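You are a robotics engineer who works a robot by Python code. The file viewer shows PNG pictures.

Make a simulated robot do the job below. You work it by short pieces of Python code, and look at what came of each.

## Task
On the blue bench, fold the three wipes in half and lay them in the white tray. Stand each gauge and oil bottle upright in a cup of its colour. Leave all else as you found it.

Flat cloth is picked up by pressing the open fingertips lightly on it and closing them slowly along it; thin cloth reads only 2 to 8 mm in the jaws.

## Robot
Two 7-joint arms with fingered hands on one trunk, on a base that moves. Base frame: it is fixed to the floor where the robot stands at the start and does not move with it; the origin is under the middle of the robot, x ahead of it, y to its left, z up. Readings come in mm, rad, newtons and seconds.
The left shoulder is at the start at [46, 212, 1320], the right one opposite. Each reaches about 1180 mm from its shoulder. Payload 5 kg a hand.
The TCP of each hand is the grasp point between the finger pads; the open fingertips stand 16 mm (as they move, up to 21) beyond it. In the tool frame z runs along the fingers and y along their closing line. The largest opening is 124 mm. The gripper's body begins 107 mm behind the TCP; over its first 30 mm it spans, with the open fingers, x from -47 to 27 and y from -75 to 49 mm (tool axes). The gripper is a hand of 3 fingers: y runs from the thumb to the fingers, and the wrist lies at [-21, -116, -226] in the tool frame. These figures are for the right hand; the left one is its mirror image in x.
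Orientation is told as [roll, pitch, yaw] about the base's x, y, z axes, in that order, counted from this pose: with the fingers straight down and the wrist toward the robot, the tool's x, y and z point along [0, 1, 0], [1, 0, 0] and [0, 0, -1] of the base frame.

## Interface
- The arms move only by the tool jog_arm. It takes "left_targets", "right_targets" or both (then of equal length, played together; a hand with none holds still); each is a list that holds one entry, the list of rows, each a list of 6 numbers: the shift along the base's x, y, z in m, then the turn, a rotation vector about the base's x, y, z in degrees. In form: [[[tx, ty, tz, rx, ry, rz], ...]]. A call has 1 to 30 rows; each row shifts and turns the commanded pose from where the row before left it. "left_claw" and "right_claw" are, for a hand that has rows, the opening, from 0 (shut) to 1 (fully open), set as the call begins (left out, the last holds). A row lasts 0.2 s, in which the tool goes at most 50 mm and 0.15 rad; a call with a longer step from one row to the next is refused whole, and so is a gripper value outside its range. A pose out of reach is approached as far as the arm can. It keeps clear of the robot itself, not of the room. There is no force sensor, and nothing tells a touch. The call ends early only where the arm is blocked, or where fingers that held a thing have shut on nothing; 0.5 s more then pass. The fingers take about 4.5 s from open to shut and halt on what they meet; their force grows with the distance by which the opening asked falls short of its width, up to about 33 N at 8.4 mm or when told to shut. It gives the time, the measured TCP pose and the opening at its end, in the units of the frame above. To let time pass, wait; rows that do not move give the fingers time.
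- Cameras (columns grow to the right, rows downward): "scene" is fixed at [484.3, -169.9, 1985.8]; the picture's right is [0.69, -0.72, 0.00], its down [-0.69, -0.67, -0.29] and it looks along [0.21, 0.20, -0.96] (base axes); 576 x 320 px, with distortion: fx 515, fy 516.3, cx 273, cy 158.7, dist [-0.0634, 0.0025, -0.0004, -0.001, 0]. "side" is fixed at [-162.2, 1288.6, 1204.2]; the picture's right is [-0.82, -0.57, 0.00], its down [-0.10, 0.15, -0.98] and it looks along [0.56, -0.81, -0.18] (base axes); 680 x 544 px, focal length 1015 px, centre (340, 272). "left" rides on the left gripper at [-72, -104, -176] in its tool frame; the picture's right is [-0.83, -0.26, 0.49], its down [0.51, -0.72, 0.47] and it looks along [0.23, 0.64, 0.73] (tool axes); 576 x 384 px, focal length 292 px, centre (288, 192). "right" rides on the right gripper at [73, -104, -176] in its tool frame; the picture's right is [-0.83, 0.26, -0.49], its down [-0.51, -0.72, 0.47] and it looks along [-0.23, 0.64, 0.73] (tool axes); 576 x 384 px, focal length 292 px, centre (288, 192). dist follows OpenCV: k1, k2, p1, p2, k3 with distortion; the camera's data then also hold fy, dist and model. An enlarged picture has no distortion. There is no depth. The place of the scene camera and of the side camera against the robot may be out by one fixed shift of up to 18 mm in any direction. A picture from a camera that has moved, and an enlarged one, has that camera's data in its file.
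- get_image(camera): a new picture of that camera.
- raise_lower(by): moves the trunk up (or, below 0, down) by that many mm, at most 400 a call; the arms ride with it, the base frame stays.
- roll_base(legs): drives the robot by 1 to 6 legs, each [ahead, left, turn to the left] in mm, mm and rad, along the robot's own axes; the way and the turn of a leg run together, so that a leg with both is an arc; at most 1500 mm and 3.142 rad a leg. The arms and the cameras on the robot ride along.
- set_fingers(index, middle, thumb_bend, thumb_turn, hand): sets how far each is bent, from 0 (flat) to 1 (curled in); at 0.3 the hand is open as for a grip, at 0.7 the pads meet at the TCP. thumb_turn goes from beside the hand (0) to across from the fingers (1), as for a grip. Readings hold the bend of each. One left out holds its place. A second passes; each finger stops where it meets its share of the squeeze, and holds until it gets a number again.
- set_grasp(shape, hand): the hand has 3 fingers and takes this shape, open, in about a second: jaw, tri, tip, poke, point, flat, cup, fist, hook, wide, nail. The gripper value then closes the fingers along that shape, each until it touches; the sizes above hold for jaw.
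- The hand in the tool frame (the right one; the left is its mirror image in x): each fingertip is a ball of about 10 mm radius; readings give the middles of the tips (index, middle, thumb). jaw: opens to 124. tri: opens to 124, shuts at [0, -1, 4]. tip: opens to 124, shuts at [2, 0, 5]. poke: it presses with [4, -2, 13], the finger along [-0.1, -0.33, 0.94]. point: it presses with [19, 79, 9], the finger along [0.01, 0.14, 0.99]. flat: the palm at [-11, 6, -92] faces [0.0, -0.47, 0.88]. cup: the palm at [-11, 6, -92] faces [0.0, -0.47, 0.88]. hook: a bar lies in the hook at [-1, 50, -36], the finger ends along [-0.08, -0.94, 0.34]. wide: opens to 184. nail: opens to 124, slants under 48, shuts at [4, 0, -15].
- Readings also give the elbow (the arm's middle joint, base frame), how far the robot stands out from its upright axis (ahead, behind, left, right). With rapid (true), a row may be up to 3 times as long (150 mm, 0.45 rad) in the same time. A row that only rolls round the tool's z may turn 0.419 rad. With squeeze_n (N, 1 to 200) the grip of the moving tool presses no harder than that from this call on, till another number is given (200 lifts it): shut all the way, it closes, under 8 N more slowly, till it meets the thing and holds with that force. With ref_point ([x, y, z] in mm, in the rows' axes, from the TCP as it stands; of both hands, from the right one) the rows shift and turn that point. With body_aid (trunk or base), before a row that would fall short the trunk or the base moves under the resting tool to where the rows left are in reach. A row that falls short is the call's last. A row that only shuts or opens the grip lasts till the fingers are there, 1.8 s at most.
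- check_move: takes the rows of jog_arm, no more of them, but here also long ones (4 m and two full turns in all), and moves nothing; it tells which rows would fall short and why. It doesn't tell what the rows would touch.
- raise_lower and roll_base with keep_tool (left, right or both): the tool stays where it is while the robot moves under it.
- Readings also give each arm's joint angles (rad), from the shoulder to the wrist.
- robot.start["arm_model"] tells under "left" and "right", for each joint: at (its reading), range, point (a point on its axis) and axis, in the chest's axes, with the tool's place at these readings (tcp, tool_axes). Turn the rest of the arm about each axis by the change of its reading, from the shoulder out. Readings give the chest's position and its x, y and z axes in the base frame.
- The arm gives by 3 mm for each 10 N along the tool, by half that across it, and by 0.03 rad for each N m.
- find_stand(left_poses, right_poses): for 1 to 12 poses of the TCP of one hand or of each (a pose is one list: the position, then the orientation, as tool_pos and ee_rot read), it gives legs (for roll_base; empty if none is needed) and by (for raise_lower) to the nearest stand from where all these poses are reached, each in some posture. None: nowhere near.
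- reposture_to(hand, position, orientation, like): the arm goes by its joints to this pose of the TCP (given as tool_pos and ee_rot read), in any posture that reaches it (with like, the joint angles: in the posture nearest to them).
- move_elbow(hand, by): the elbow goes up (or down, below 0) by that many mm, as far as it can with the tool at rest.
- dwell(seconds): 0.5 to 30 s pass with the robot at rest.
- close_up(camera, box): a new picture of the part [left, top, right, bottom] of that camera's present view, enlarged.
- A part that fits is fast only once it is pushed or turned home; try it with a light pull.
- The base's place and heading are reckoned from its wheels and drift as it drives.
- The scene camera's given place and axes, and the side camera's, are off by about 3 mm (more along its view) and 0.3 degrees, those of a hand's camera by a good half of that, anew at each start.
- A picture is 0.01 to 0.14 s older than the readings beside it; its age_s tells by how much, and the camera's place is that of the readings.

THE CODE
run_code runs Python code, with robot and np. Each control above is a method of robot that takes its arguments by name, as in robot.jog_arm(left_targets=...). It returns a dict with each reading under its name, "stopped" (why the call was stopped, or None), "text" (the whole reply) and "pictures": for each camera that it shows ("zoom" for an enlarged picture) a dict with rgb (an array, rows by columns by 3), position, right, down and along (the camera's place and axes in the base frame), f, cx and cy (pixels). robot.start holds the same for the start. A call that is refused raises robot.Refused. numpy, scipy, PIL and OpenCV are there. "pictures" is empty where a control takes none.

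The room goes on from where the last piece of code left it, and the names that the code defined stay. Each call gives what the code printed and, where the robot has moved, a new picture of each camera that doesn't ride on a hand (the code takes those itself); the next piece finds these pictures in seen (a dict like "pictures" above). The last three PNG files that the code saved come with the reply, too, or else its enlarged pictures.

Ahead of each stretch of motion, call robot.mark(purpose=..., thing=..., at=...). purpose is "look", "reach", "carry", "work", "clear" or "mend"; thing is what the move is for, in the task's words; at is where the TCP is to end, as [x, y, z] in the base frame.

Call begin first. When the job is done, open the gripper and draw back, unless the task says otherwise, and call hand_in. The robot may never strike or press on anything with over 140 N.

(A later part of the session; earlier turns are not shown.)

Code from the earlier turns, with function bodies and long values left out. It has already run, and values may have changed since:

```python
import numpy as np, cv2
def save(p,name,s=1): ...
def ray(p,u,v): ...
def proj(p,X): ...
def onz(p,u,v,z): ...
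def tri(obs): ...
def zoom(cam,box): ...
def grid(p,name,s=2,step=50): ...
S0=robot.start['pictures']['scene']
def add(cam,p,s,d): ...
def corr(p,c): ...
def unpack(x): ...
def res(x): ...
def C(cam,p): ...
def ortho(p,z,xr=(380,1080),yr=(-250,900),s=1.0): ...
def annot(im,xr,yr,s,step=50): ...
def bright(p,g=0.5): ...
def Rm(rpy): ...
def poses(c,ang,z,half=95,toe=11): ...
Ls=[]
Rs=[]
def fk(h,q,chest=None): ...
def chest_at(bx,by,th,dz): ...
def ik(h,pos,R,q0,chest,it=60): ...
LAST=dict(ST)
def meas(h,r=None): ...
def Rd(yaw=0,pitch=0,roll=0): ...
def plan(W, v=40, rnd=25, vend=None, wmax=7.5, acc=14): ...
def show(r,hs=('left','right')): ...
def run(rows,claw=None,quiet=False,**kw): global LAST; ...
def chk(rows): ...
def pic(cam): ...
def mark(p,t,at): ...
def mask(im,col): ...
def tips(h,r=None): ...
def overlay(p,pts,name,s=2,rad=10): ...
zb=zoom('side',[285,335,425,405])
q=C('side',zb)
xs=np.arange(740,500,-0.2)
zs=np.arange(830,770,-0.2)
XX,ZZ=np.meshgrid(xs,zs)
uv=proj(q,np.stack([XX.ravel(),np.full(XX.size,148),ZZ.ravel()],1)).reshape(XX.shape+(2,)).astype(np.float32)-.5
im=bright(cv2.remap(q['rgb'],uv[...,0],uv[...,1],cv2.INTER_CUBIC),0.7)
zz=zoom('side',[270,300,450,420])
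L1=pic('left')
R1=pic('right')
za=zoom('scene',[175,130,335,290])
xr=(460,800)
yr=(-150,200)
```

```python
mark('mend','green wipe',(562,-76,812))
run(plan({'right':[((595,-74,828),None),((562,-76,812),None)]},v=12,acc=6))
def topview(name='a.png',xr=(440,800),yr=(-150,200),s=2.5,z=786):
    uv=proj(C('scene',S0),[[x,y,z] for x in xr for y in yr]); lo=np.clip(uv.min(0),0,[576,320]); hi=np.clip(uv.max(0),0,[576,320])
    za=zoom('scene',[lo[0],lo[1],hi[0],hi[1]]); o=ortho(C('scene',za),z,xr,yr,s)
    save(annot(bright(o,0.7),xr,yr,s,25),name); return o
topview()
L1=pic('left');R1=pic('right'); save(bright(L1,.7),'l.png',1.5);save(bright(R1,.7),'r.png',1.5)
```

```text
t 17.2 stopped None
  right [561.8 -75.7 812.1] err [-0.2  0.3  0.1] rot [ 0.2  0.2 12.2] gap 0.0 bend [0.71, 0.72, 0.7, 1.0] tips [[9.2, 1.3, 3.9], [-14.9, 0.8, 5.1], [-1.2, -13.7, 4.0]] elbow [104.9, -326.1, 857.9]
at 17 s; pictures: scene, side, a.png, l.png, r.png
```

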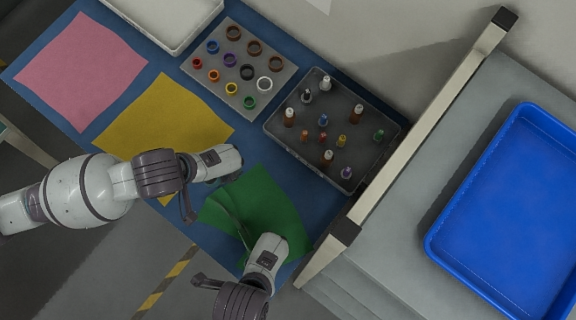

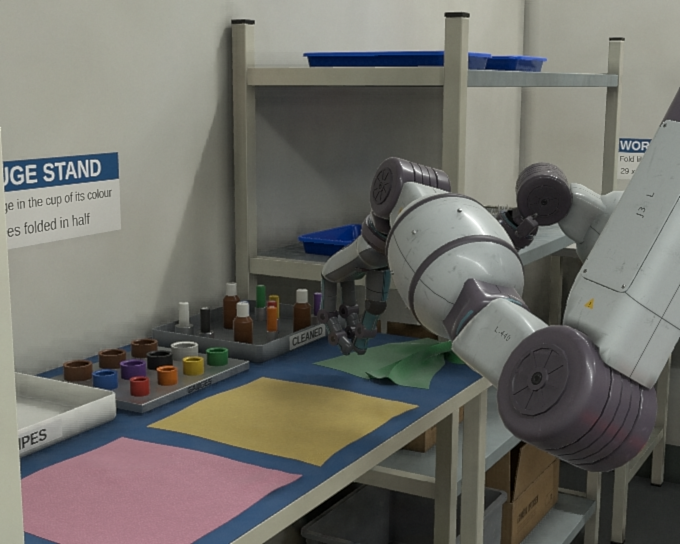

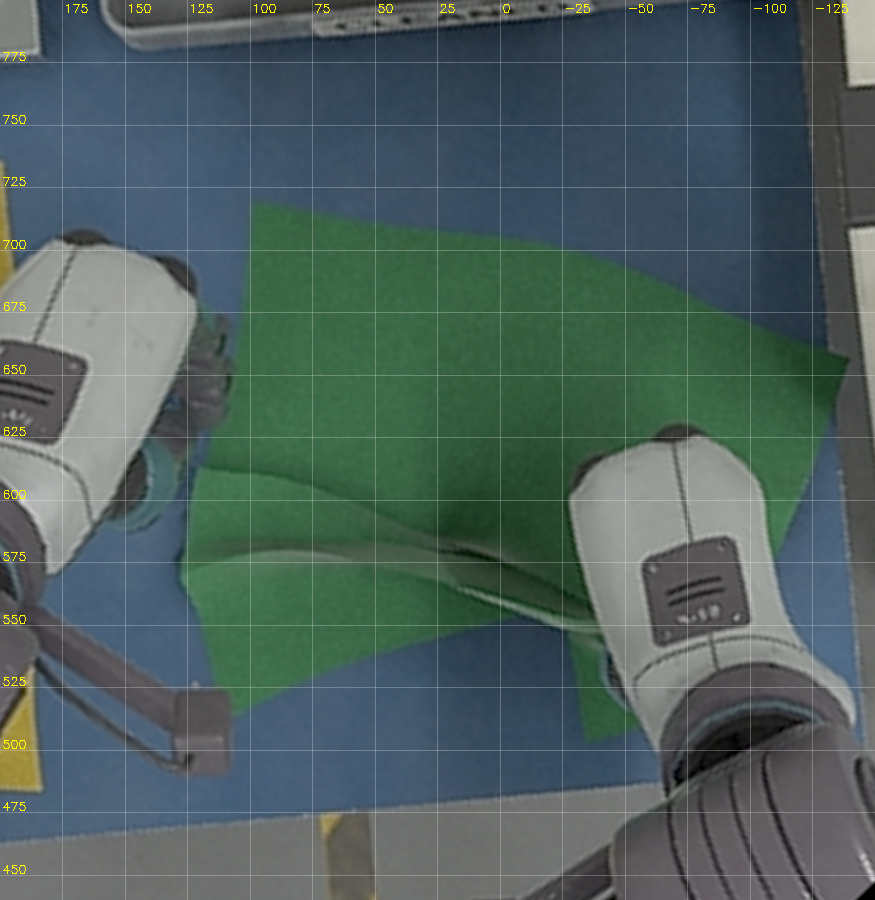

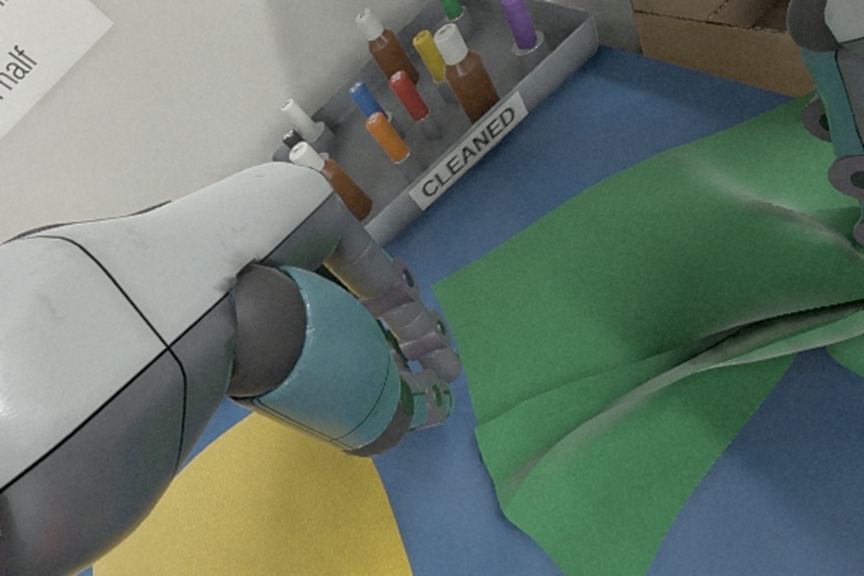

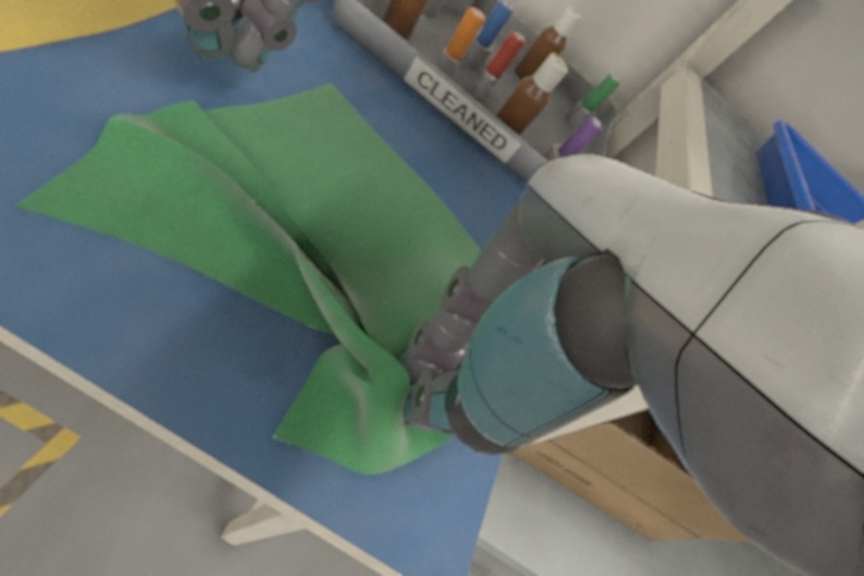

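```python
save(bright(zoom('side',[305,330,465,400]),0.6),'a.png',2)
save(bright(zoom('left',[290,230,440,384]),0.6),'b.png',2)
save(bright(zoom('right',[0,40,240,200]),0.6),'c.png',2)
```

```text
at 17 s; pictures: a.png, b.png, c.png
```

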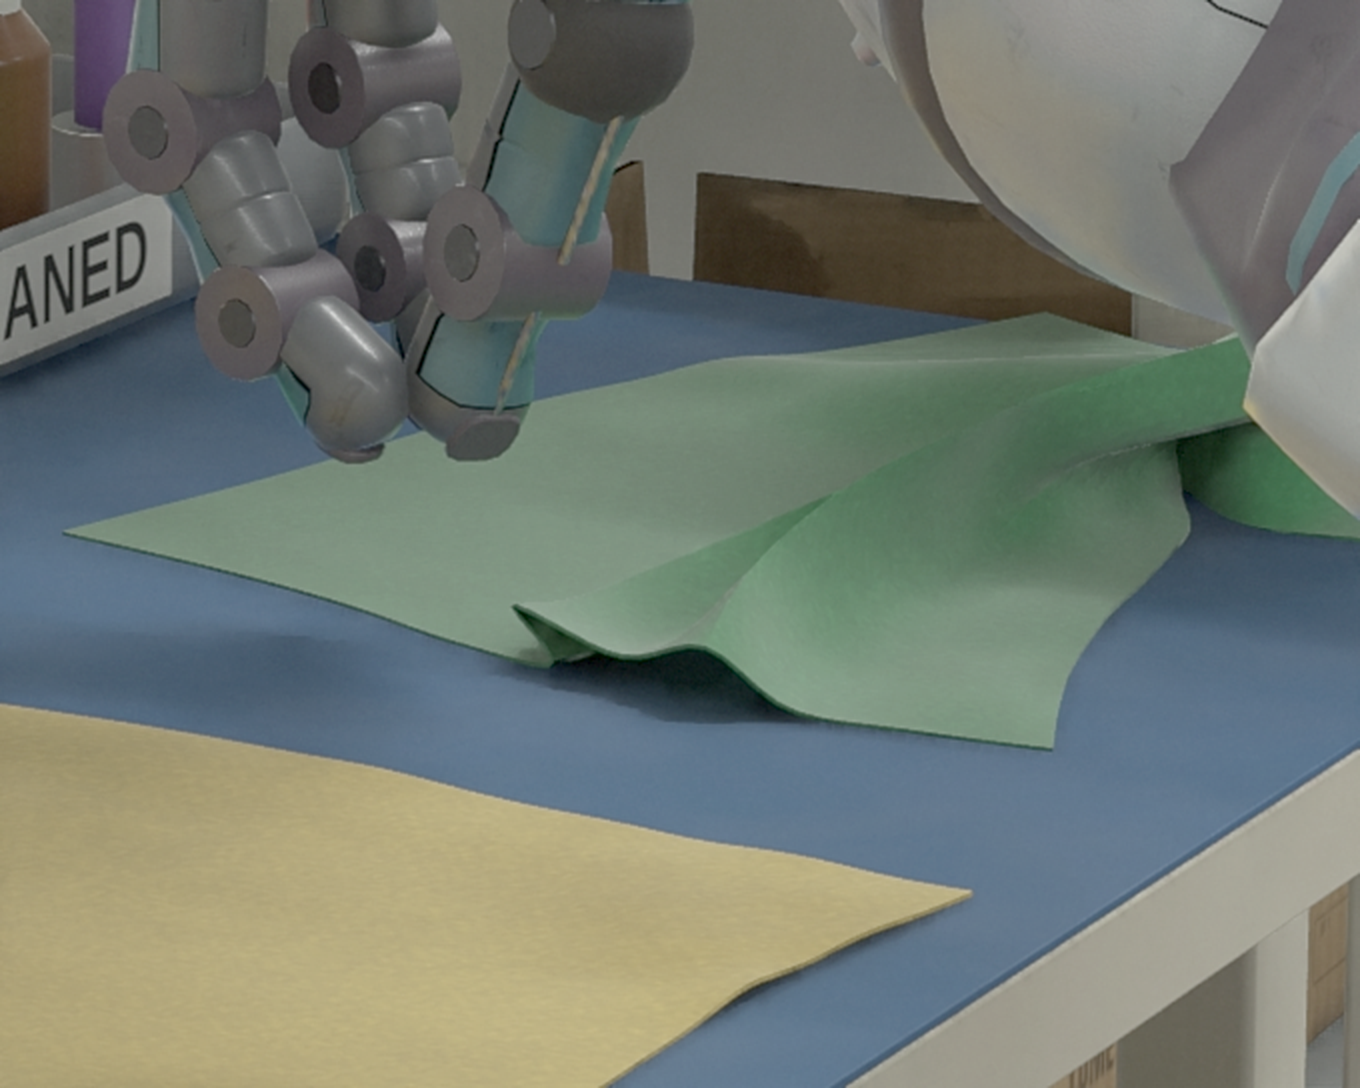

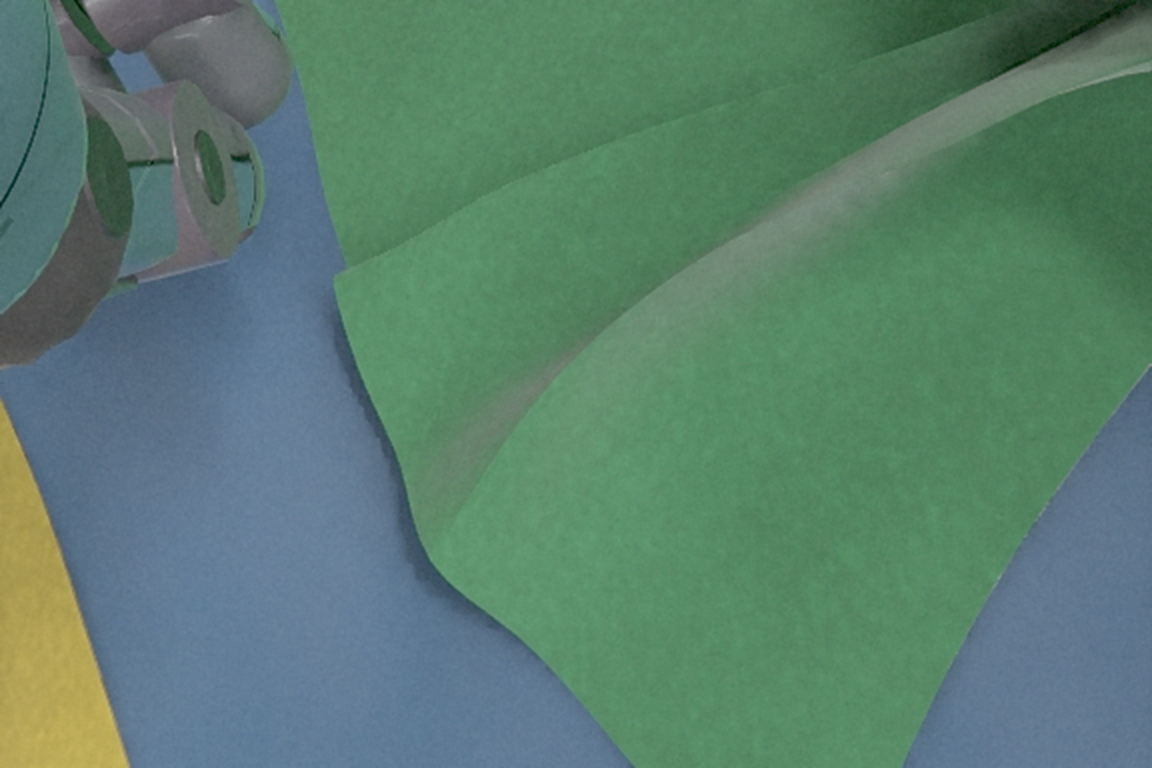

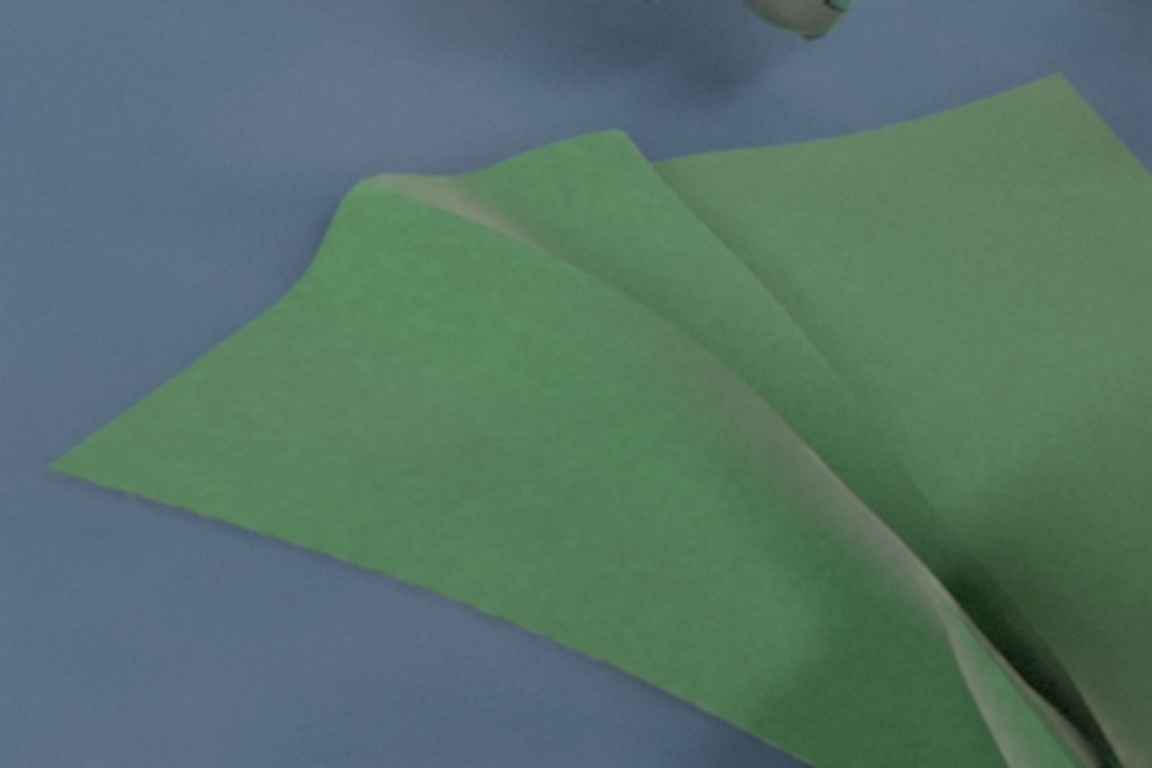

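```python
mark('mend','green wipe',(585,-60,870))
rw=plan({'right':[((562,-76,835),None),((585,-60,870),None)]},v=14,acc=5)['right']
run({'right':np.r_[np.zeros((5,6)),rw]},claw=0.6)
topview()
L1=pic('left');R1=pic('right'); save(bright(L1,.7),'l.png',1.5);save(bright(R1,.7),'r.png',1.5)
```

```text
t 20.9 stopped None
  right [584.7 -60.5 870.1] err [-0.3 -0.5  0.1] rot [ 0.2  0.3 12.1] gap 72.3 bend [0.46, 0.46, 0.48, 1.0] tips [[7.6, 46.7, 4.7], [-15.4, 47.1, 5.6], [-0.3, -49.5, 2.8]] elbow [158.0, -305.9, 863.2]
at 21 s; pictures: scene, side, a.png, l.png, r.png
```

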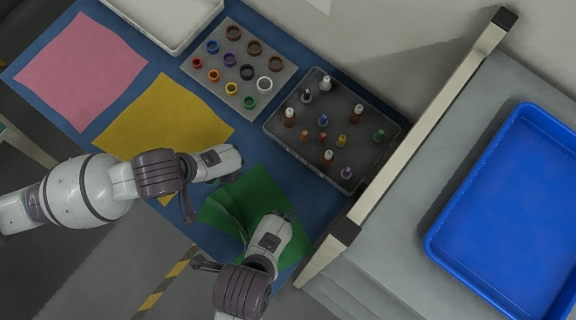

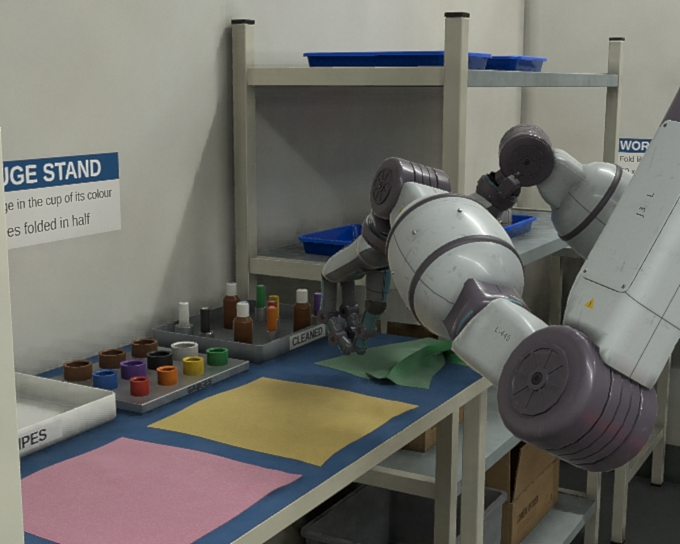

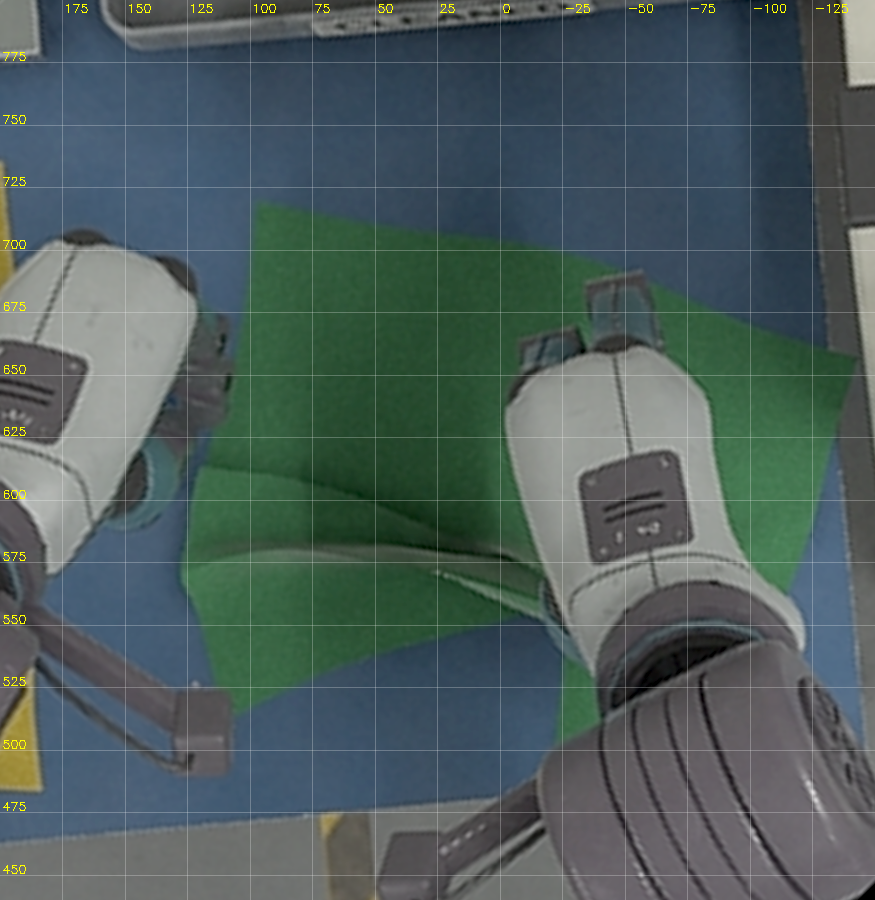

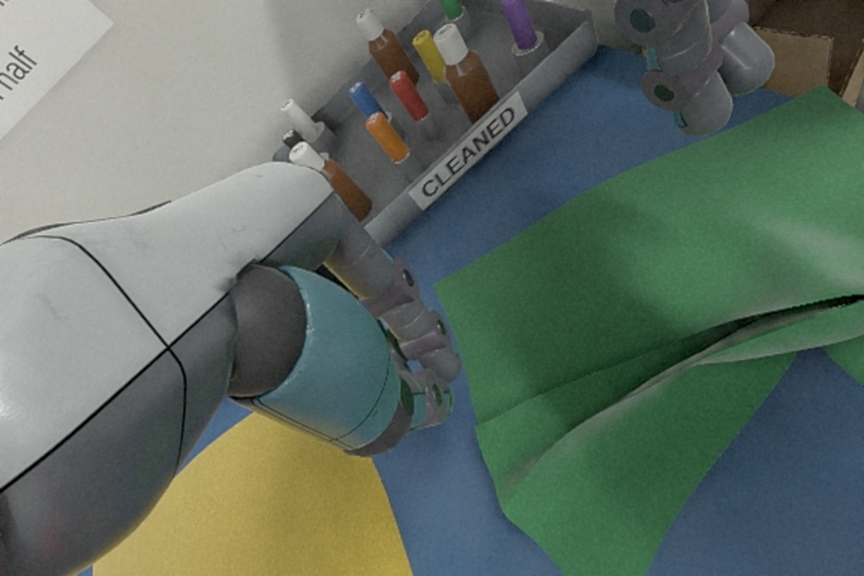

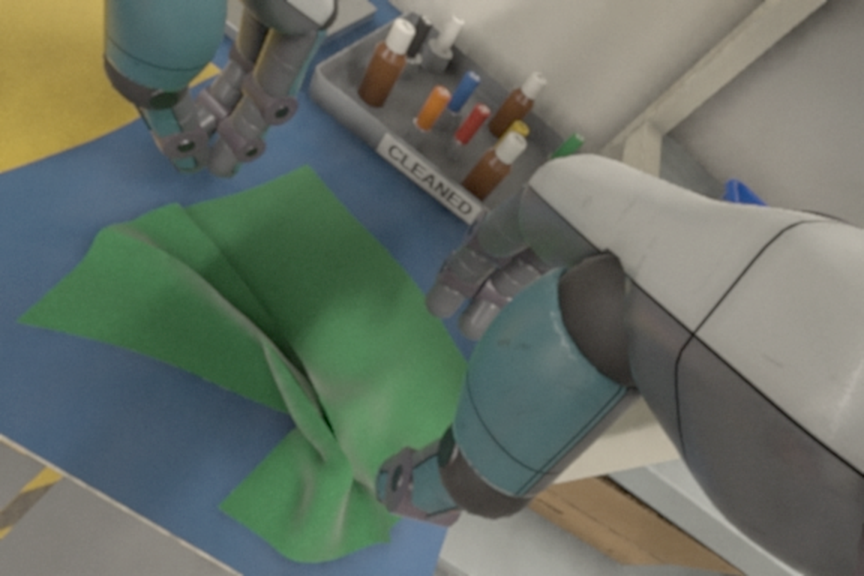

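```python
zd=zoom('side',[305,330,465,400]); zr=zoom('right',[0,90,240,250]); zl=zoom('left',[270,170,480,384])
save(bright(zd,0.6),'a.png',2); save(bright(zr,0.6),'b.png',2); save(bright(zl,0.6),'c.png',2)
```

```text
at 21 s; pictures: a.png, b.png, c.png
```

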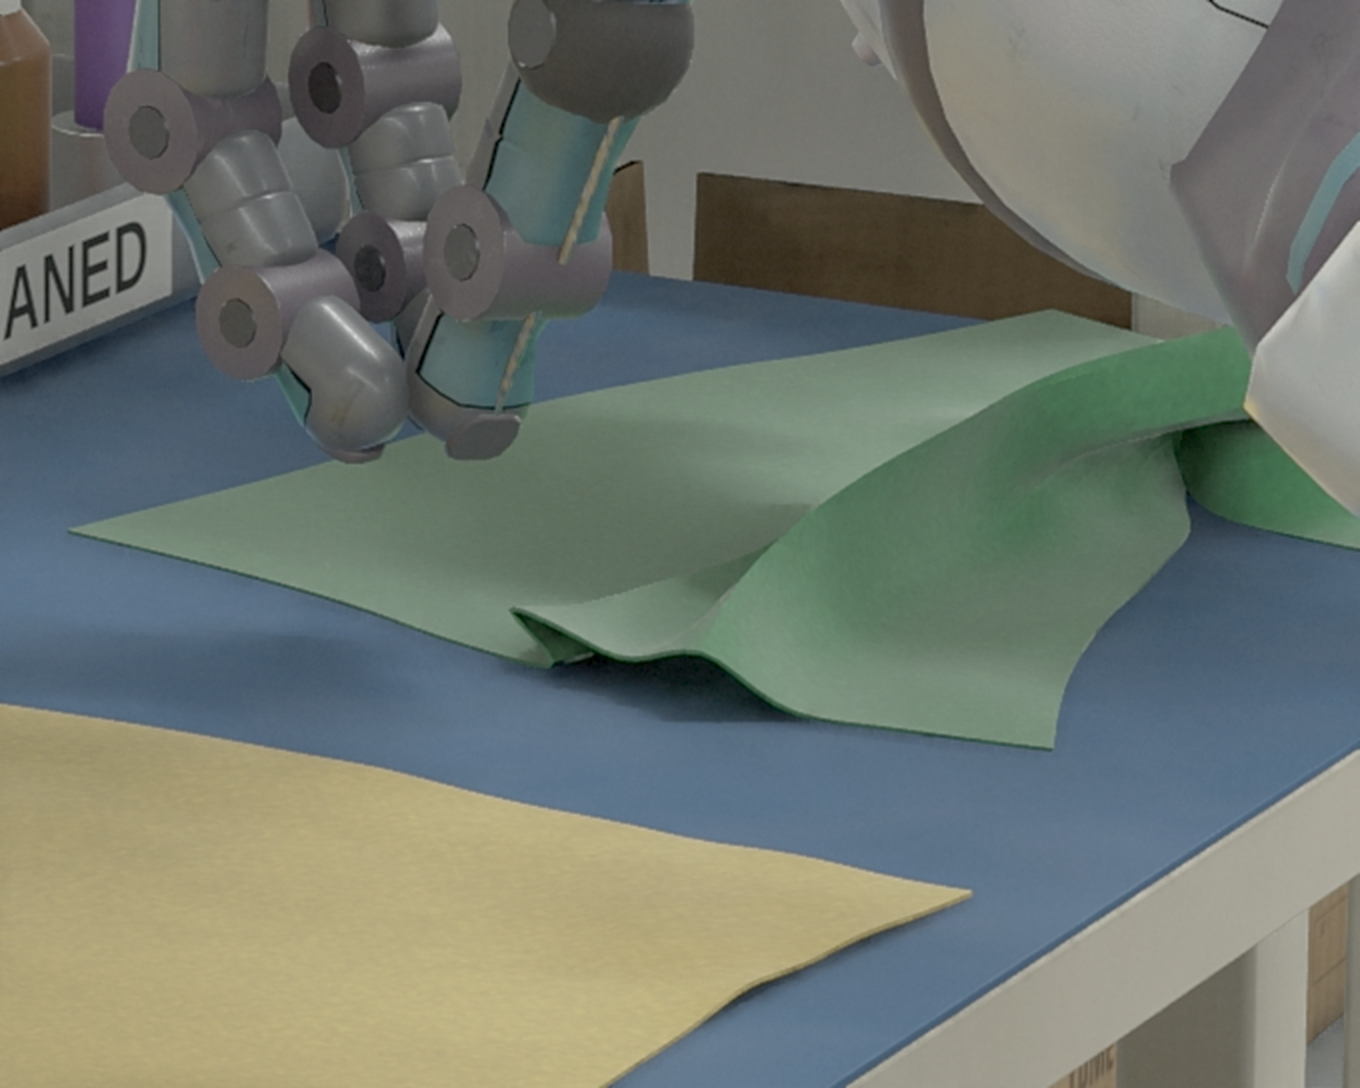

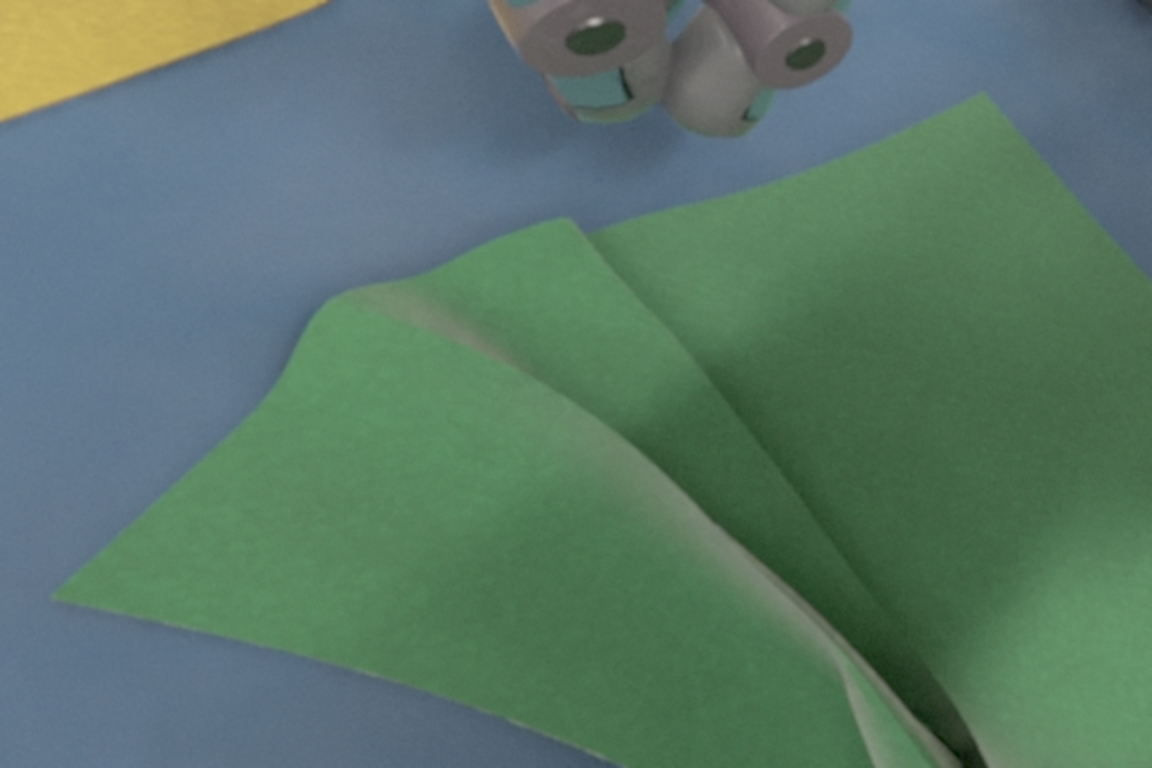

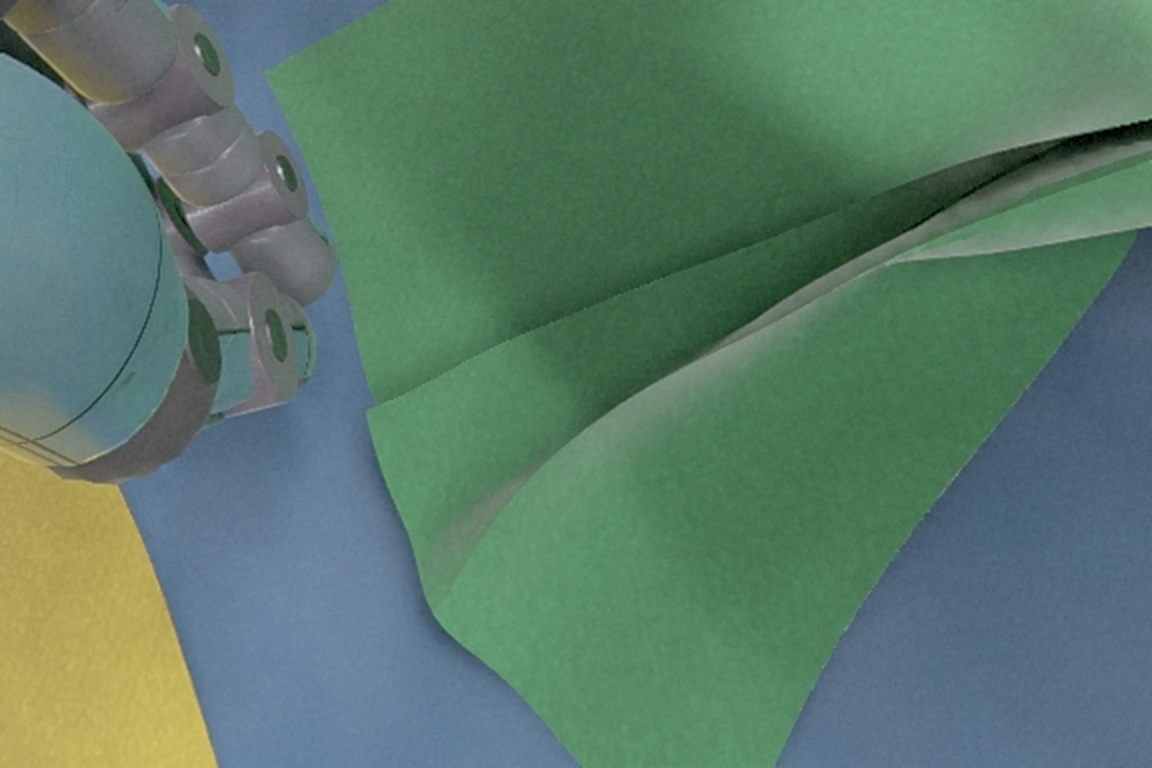

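```python
qd,qr,ql=C('side',zd),C('right',zr),C('left',zl)
def T(*o): 
    X,e=tri([(p,u/2,v/2) for p,u,v in o]); print(X,e); return X
FL=T((qd,68,530),(qr,983,91),(ql,265,72))
AP=T((qd,511,610),(qr,567,218),(ql,368,411))
VA=T((qd,625,659),(qr,440,268),(ql,405,520))
CR=T((qd,700,653),(qr,330,299),(ql,437,617))
LA=T((qd,797,713),(qr,272,396),(ql,515,685))
NL=T((qd,1053,747),(qr,52,598))
LC=onz(qd,552/2,665/2,786.5); print(LC)
ch=[FL,LC,AP,VA,CR,LA,NL]; print([round(np.linalg.norm(a-b),1) for a,b in zip(ch,ch[1:])])
```

```text
[720.38  98.79 785.92] [0.3, 1.2, 1.4]
[613.28 119.2  793.72] [0.3, 1.7, 1.9]
[589.28 123.8  791.1 ] [1.9, 1.5, 2.7]
[570.71 126.86 795.01] [0.1, 1.7, 1.7]
[555.12 121.77 786.12] [0.1, 1.8, 1.8]
[511.06 112.88 785.55] [0.7, 0.7]
[602.6 122.5 786.5]
[np.float64(120.1), np.float64(13.3), np.float64(24.6), np.float64(19.2), np.float64(18.7), np.float64(45.0)]
at 21 s; pictures: none, as the robot has not moved
```

```python
xr=(400,780);yr=(150,780)
za=zoom('scene',[0,0,245,215]); o=ortho(C('scene',za),786,xr,yr,2); save(annot(bright(o,.7),xr,yr,2,25),'a.png')
def outline(o,col,xr,yr,s):
    m=mask(o,col); c=max(cv2.findContours(m.astype(np.uint8),cv2.RETR_EXTERNAL,cv2.CHAIN_APPROX_NONE)[0],key=len)[:,0]
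    return np.c_[xr[1]-c[:,1]/s,yr[1]-c[:,0]/s]
OY=outline(o,'yellow',xr,yr,2); OP=outline(o,'pink',xr,yr,2)
def corners(O): return {k:O[np.argmax(O@d)] for k,d in dict(fl=(1,1),fr=(1,-1),nl=(-1,1),nr=(-1,-1)).items()}
print(corners(OY)); print(corners(OP))
for st in [(70,250,0.09,0),(70,230,0.15,0),(90,230,0.09,0)]:
    print('stand',st); ch=chest_at(*st)
    for h,PP in(('left',Ls+[[720,120,800,0,0,-.2],[790,387,850,0,0,0],[968,114,840,0,0,-.3]]),('right',Rs+[[956,-69,840,0,0,-.3],[915,383,860,0,0,0.1]])):
        q=LAST[h+'_joint angles']
        for p in PP:
            q,e,pts=ik(h,np.array(p[:3]),Rm(p[3:]),q,ch)
            print(' ',h,np.round(p[:3]),'e %.3f'%e,q,'elbow',pts[3].round())
```

```text
{'fl': array([716.5, 445. ]), 'fr': array([732.5, 200. ]), 'nl': array([468., 431.]), 'nr': array([492.5, 335.5])}
{'fl': array([685.5, 738.5]), 'fr': array([711. , 494.5]), 'nl': array([438., 715.]), 'nr': array([464. , 471.5])}
stand (70, 250, 0.09, 0)
  left [627. 122. 800.] e 0.001 [ 0.59  0.05 -0.88  1.9  -0.15 -1.51  0.64] elbow [246. 473. 864.]
  left [596. 410. 800.] e 0.000 [ 0.41  0.54 -0.54  2.19  0.21 -1.36  0.54] elbow [143. 700. 905.]
  left [568. 697. 800.] e 0.000 [ 0.09  1.03 -0.12  2.07  0.7  -0.91  0.39] elbow [  37.  870. 1070.]
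  left [916. 710. 940.] e 0.000 [ 1.12  0.65 -0.48  1.31  0.81 -1.2   0.02] elbow [ 371.  767. 1068.]
  left [796. 698. 810.] e 0.000 [ 0.76  0.76 -0.44  1.57  0.76 -1.04  0.14] elbow [ 246.  799. 1010.]
  left [720 120 800] e 0.000 [ 0.8   0.06 -0.9   1.69  0.03 -1.41  0.66] elbow [334. 488. 904.]
  left [790 387 850] e 0.000 [ 0.82  0.37 -0.62  1.8   0.25 -1.43  0.58] elbow [323. 638. 934.]
  left [968 114 840] e 0.000 [ 1.23 -0.15 -0.78  0.9   0.31 -1.06  0.35] elbow [ 489.  405. 1051.]
  right [633. -68. 800.] e 0.000 [ 0.11  0.6   0.1   2.12  0.57 -1.21  0.1 ] elbow [ 110. -234.  929.]
  right [610. 220. 800.] e 0.000 [ 0.3   0.25 -0.4   2.18  0.04 -1.44  0.32] elbow [167. -61. 853.]
  right [588. 509. 800.] e 0.001 [ 0.45 -0.15 -0.75  1.84 -0.34 -1.47  0.49] elbow [212. 147. 858.]
  right [934. 520. 940.] e 0.000 [ 1.17 -0.28 -0.42  1.07 -0.06 -1.32  0.33] elbow [ 482.  221. 1041.]
  right [814. 508. 810.] e 0.000 [ 0.82 -0.23 -0.52  1.36 -0.17 -1.29  0.38] elbow [371. 190. 929.]
  right [956 -69 840] e 0.000 [ 0.87  0.25  0.03  1.38  0.03 -1.32  0.3 ] elbow [414. -53. 942.]
  right [915 383 860] e 0.001 [ 0.94 -0.15 -0.35  1.32 -0.14 -1.35  0.38] elbow [428. 151. 956.]
stand (70, 230, 0.15, 0)
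  left [627. 122. 800.] e 0.000 [ 0.6   0.05 -0.9   1.9  -0.12 -1.5   0.61] elbow [233. 462. 864.]
  left [596. 410. 800.] e 0.000 [ 0.44  0.53 -0.56  2.16  0.24 -1.35  0.49] elbow [130. 682. 905.]
  left [568. 697. 800.] e 0.000 [ 0.2   1.01 -0.19  2.02  0.75 -0.93  0.3 ] elbow [  27.  842. 1055.]
  left [916. 710. 940.] e 0.000 [ 1.17  0.58 -0.51  1.23  0.81 -1.19 -0.04] elbow [ 370.  741. 1072.]
  left [796. 698. 810.] e 0.000 [ 0.82  0.71 -0.46  1.5   0.78 -1.05  0.06] elbow [ 243.  772. 1006.]
  left [720 120 800] e 0.000 [ 0.8   0.05 -0.91  1.69  0.04 -1.4   0.62] elbow [320. 475. 903.]
  left [790 387 850] e 0.000 [ 0.84  0.34 -0.64  1.77  0.26 -1.41  0.54] elbow [311. 620. 935.]
  left [968 114 840] e 0.000 [ 1.24 -0.19 -0.79  0.86  0.33 -1.04  0.31] elbow [ 481.  391. 1056.]
  right [633. -68. 800.] e 0.000 [ 0.05  0.6   0.14  2.15  0.54 -1.21  0.15] elbow [ 115. -253.  932.]
  right [610. 220. 800.] e 0.000 [ 0.28  0.25 -0.38  2.2   0.01 -1.45  0.36] elbow [177. -75. 852.]
  right [588. 509. 800.] e 0.001 [ 0.46 -0.15 -0.73  1.83 -0.36 -1.48  0.52] elbow [224. 136. 859.]
  right [934. 520. 940.] e 0.000 [ 1.17 -0.25 -0.4   1.08 -0.08 -1.33  0.35] elbow [ 488.  214. 1039.]
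  right [814. 508. 810.] e 0.000 [ 0.83 -0.21 -0.49  1.36 -0.18 -1.3   0.41] elbow [379. 180. 928.]
  right [956 -69 840] e 0.000 [ 0.82  0.28  0.05  1.43  0.02 -1.34  0.34] elbow [416. -69. 935.]
  right [915 383 860] e 0.001 [ 0.94 -0.12 -0.34  1.34 -0.15 -1.36  0.41] elbow [436. 139. 953.]
stand (90, 230, 0.09, 0)
  left [627. 122. 800.] e 0.000 [ 0.55  0.09 -0.87  1.97 -0.15 -1.52  0.63] elbow [247. 471. 859.]
  left [596. 410. 800.] e 0.000 [ 0.36  0.59 -0.51  2.23  0.23 -1.34  0.55] elbow [140. 701. 915.]
  left [568. 697. 800.] e 0.000 [-0.01  1.1  -0.06  2.08  0.73 -0.83  0.41] elbow [  40.  866. 1103.]
  left [916. 710. 940.] e 0.000 [ 1.09  0.71 -0.48  1.35  0.85 -1.19  0.02] elbow [ 371.  767. 1071.]
  left [796. 698. 810.] e 0.000 [ 0.72  0.82 -0.43  1.59  0.81 -1.01  0.14] elbow [ 245.  798. 1022.]
  left [720 120 800] e 0.000 [ 0.77  0.11 -0.91  1.77  0.03 -1.43  0.67] elbow [340. 491. 898.]
  left [790 387 850] e 0.000 [ 0.79  0.42 -0.61  1.86  0.27 -1.43  0.59] elbow [325. 642. 935.]
  left [968 114 840] e 0.000 [ 1.18 -0.08 -0.8   1.03  0.32 -1.11  0.37] elbow [ 497.  415. 1029.]
  right [633. -68. 800.] e 0.000 [ 0.07  0.59  0.08  2.17  0.53 -1.22  0.14] elbow [ 115. -250.  927.]
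  right [610. 220. 800.] e 0.000 [ 0.28  0.23 -0.44  2.21 -0.02 -1.45  0.34] elbow [174. -69. 849.]
  right [588. 509. 800.] e 0.001 [ 0.43 -0.18 -0.79  1.84 -0.39 -1.48  0.5 ] elbow [219. 140. 859.]
  right [934. 520. 940.] e 0.000 [ 1.14 -0.31 -0.44  1.1  -0.09 -1.34  0.35] elbow [ 490.  213. 1034.]
  right [814. 508. 810.] e 0.000 [ 0.8  -0.26 -0.54  1.37 -0.21 -1.3   0.4 ] elbow [377. 183. 926.]
  right [956 -69 840] e 0.000 [ 0.82  0.22  0.04  1.46 -0.01 -1.35  0.3 ] elbow [418. -57. 927.]
  right [915 383 860] e 0.001 [ 0.91 -0.18 -0.36  1.36 -0.19 -1.37  0.38] elbow [432. 148. 949.]
at 21 s; pictures: a.png
```

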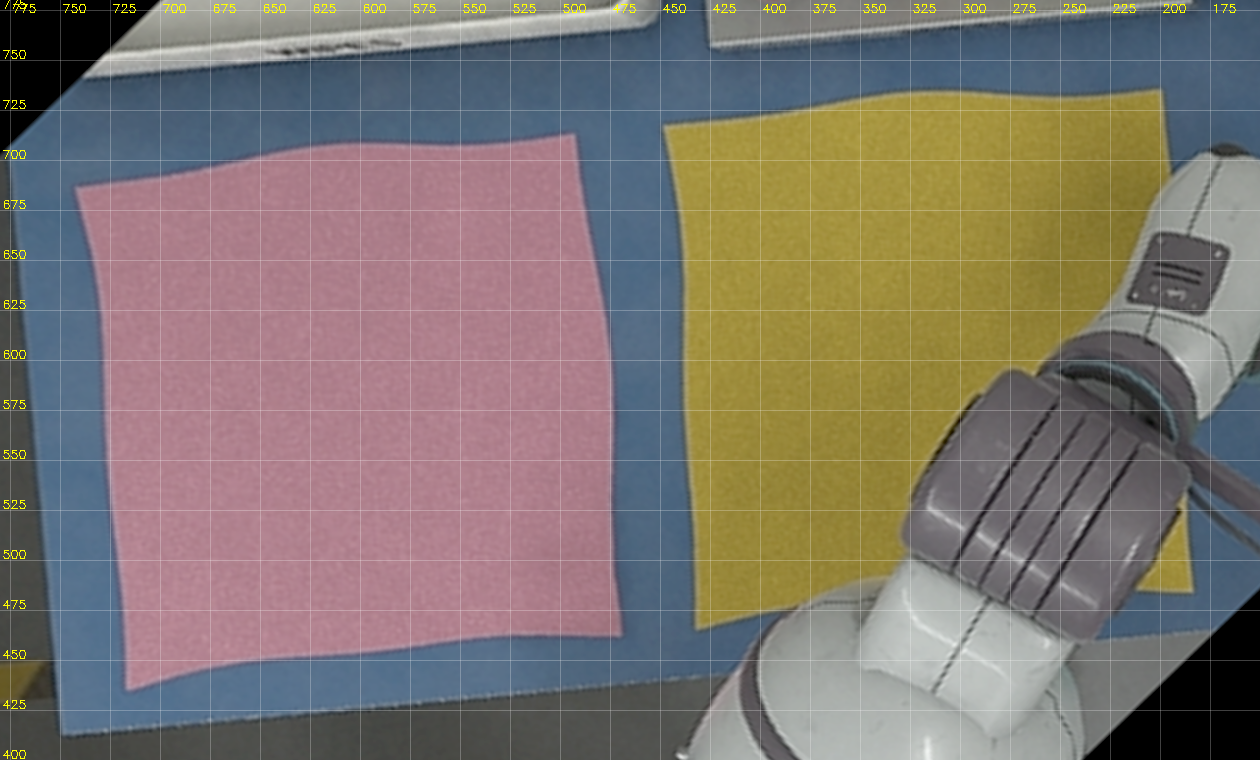

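```python
rows=plan({'left':[((615,230,860),None),((597,390,850),Rd(-0.7)),((594.5,406,812),None)],
           'right':[((598,45,870),None),((607,205,850),Rd(9.3)),((608,221,812),None)]},v=35,rnd=40,vend=8)
r=chk(rows)
if 'every row is in reach' in r['text']:
    mark('reach','yellow wipe',(608,221,812))
    run(rows,claw=0.325)
    zz=zoom('side',[230,340,390,450]); overlay(C('side',zz),list(tips('left'))+list(tips('right')),'a.png',1.5)
    L1=pic('left');R1=pic('right'); save(bright(L1,.7),'l.png',2);save(bright(R1,.7),'r.png',2)
```

```text
12 rows: every row is in reach
left fingertips at the last pose, as now bent (base frame): [[601.0, 396.0, 807.0], [600.0, 421.0, 808.0], [588.0, 407.0, 809.0]]
right fingertips at the last pose, as now bent (base frame): [[653.0, 236.0, 807.0], [657.0, 214.0, 807.0], [560.0, 213.0, 809.0]]
t 23.7 stopped None
  left [594.8 406.  812.2] err [0.3 0.  0.2] rot [-0.3 -0.1 -0.9] gap 40.6 bend [0.57, 0.57, 0.57, 1.0] tips [[-8.8, 29.2, 4.6], [15.3, 29.6, 4.7], [-0.1, -30.7, 2.6]] elbow [57.1, 554.9, 986.0]
  right [607.5 221.5 812.3] err [-0.5  0.5  0.3] rot [ 0.  -0.1  9.3] gap 41.0 bend [0.58, 0.57, 0.57, 1.0] tips [[8.4, 28.9, 4.8], [-15.3, 30.3, 5.3], [-0.2, -32.1, 3.0]] elbow [281.8, -182.1, 904.0]
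at 24 s; pictures: scene, side, a.png, l.png, r.png
```

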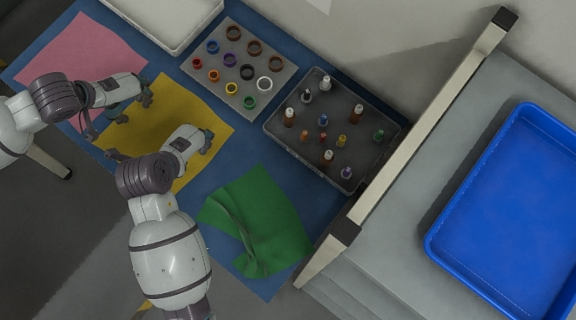

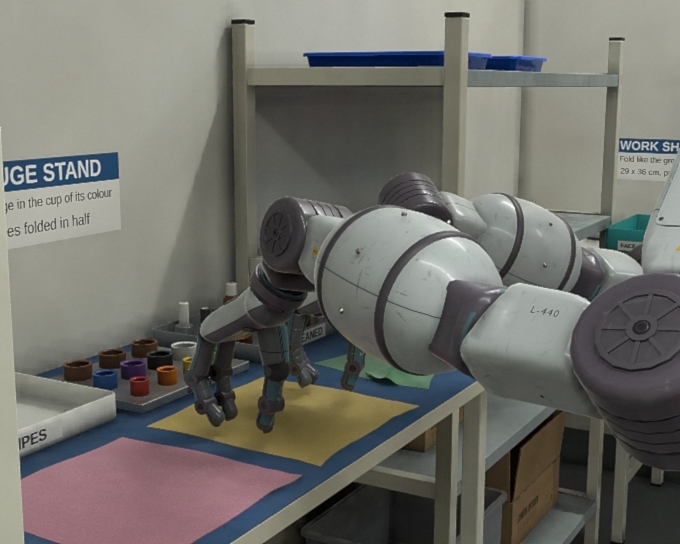

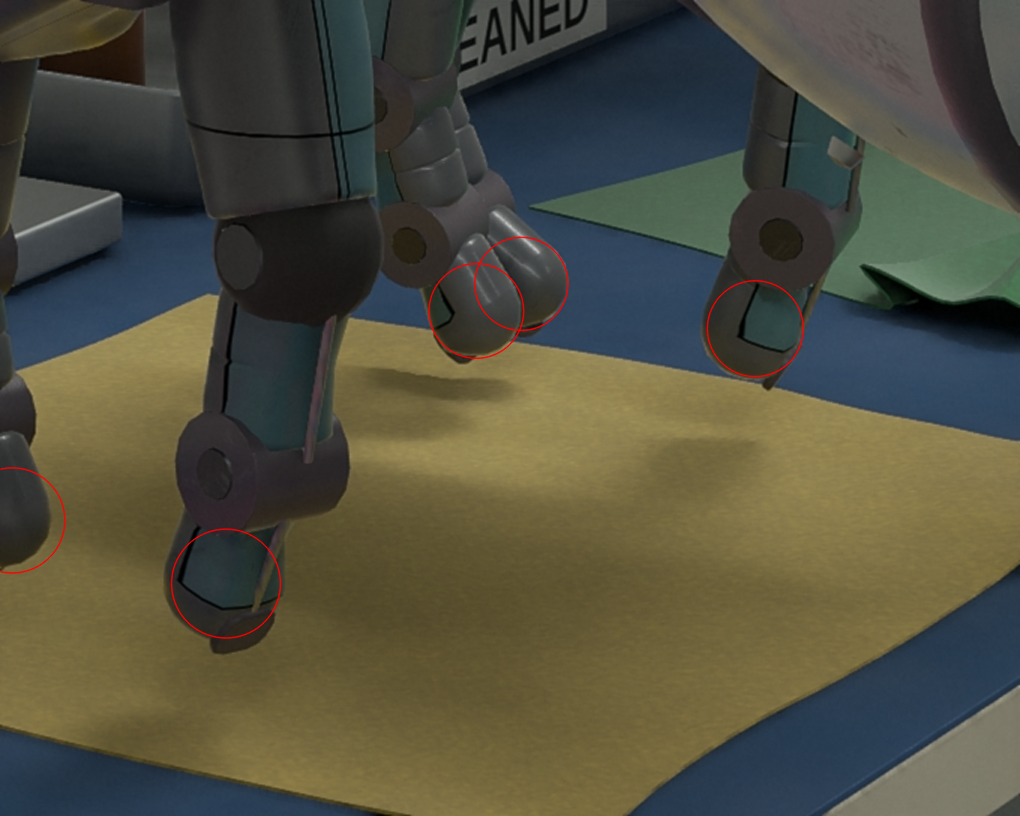

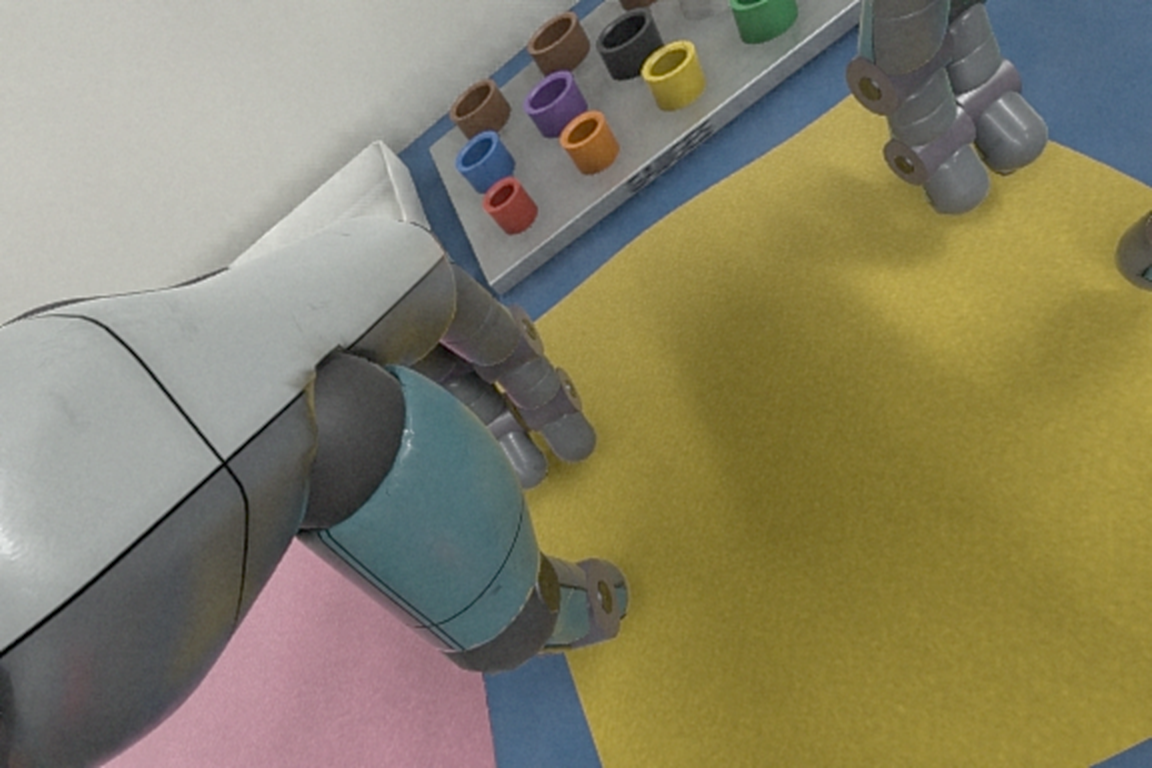

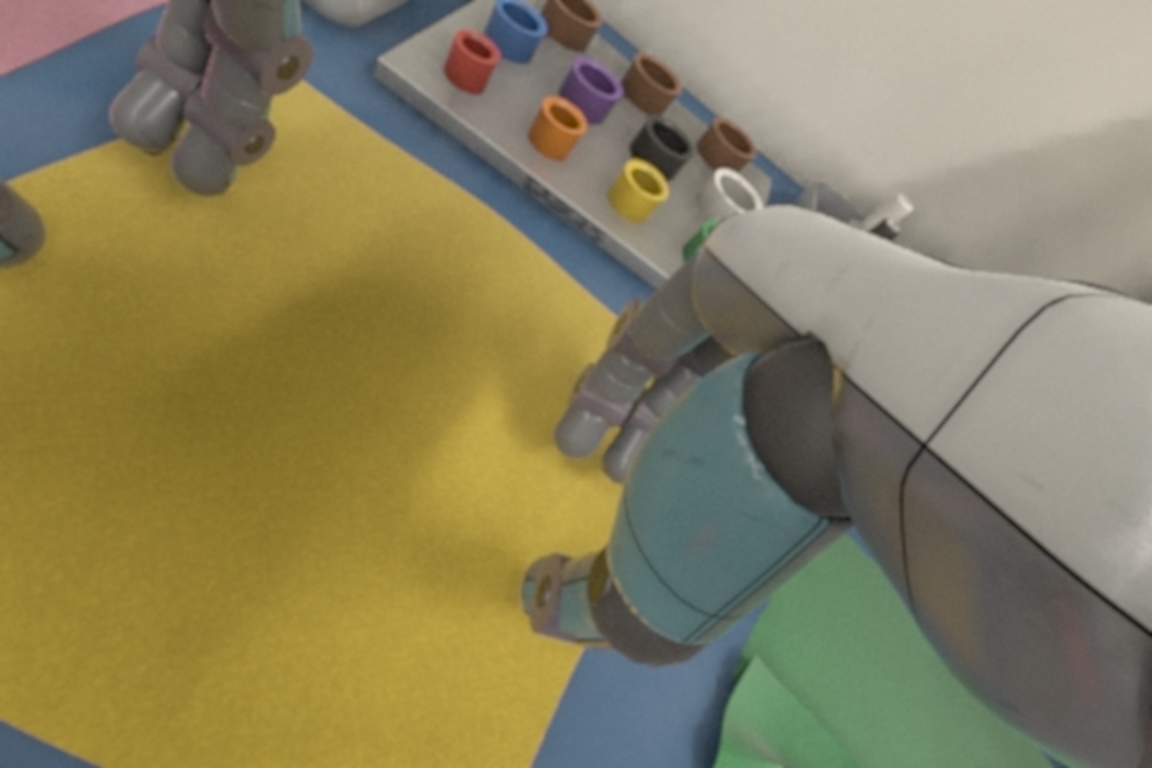

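```python
mark('reach','yellow wipe',(608.5,221,799.5))
run(plan({'left':[((594.3,406,799.8),None)],'right':[((609,221,799.5),None)]},v=8,vend=3,acc=6))
zz=zoom('side',[190,350,370,450]); save(zz,'a.png',2)
```

```text
t 24.7 stopped None
  left [594.  405.8 799.9] err [-0.3 -0.2  0.1] rot [-0.2 -0.1 -0.9] gap 40.6 bend [0.57, 0.57, 0.57, 1.0] tips [[-8.8, 29.2, 4.6], [15.3, 29.6, 4.7], [-0.1, -30.7, 2.6]] elbow [55.0, 552.0, 982.0]
  right [608.8 221.1 800.8] err [-0.2  0.1  1.3] rot [ 0.1 -0.2  9.3] gap 41.1 bend [0.58, 0.57, 0.57, 1.0] tips [[8.4, 28.9, 4.8], [-15.3, 30.3, 5.3], [-0.2, -32.1, 3.0]] elbow [278.2, -183.9, 902.1]
at 25 s; pictures: scene, side, a.png
```

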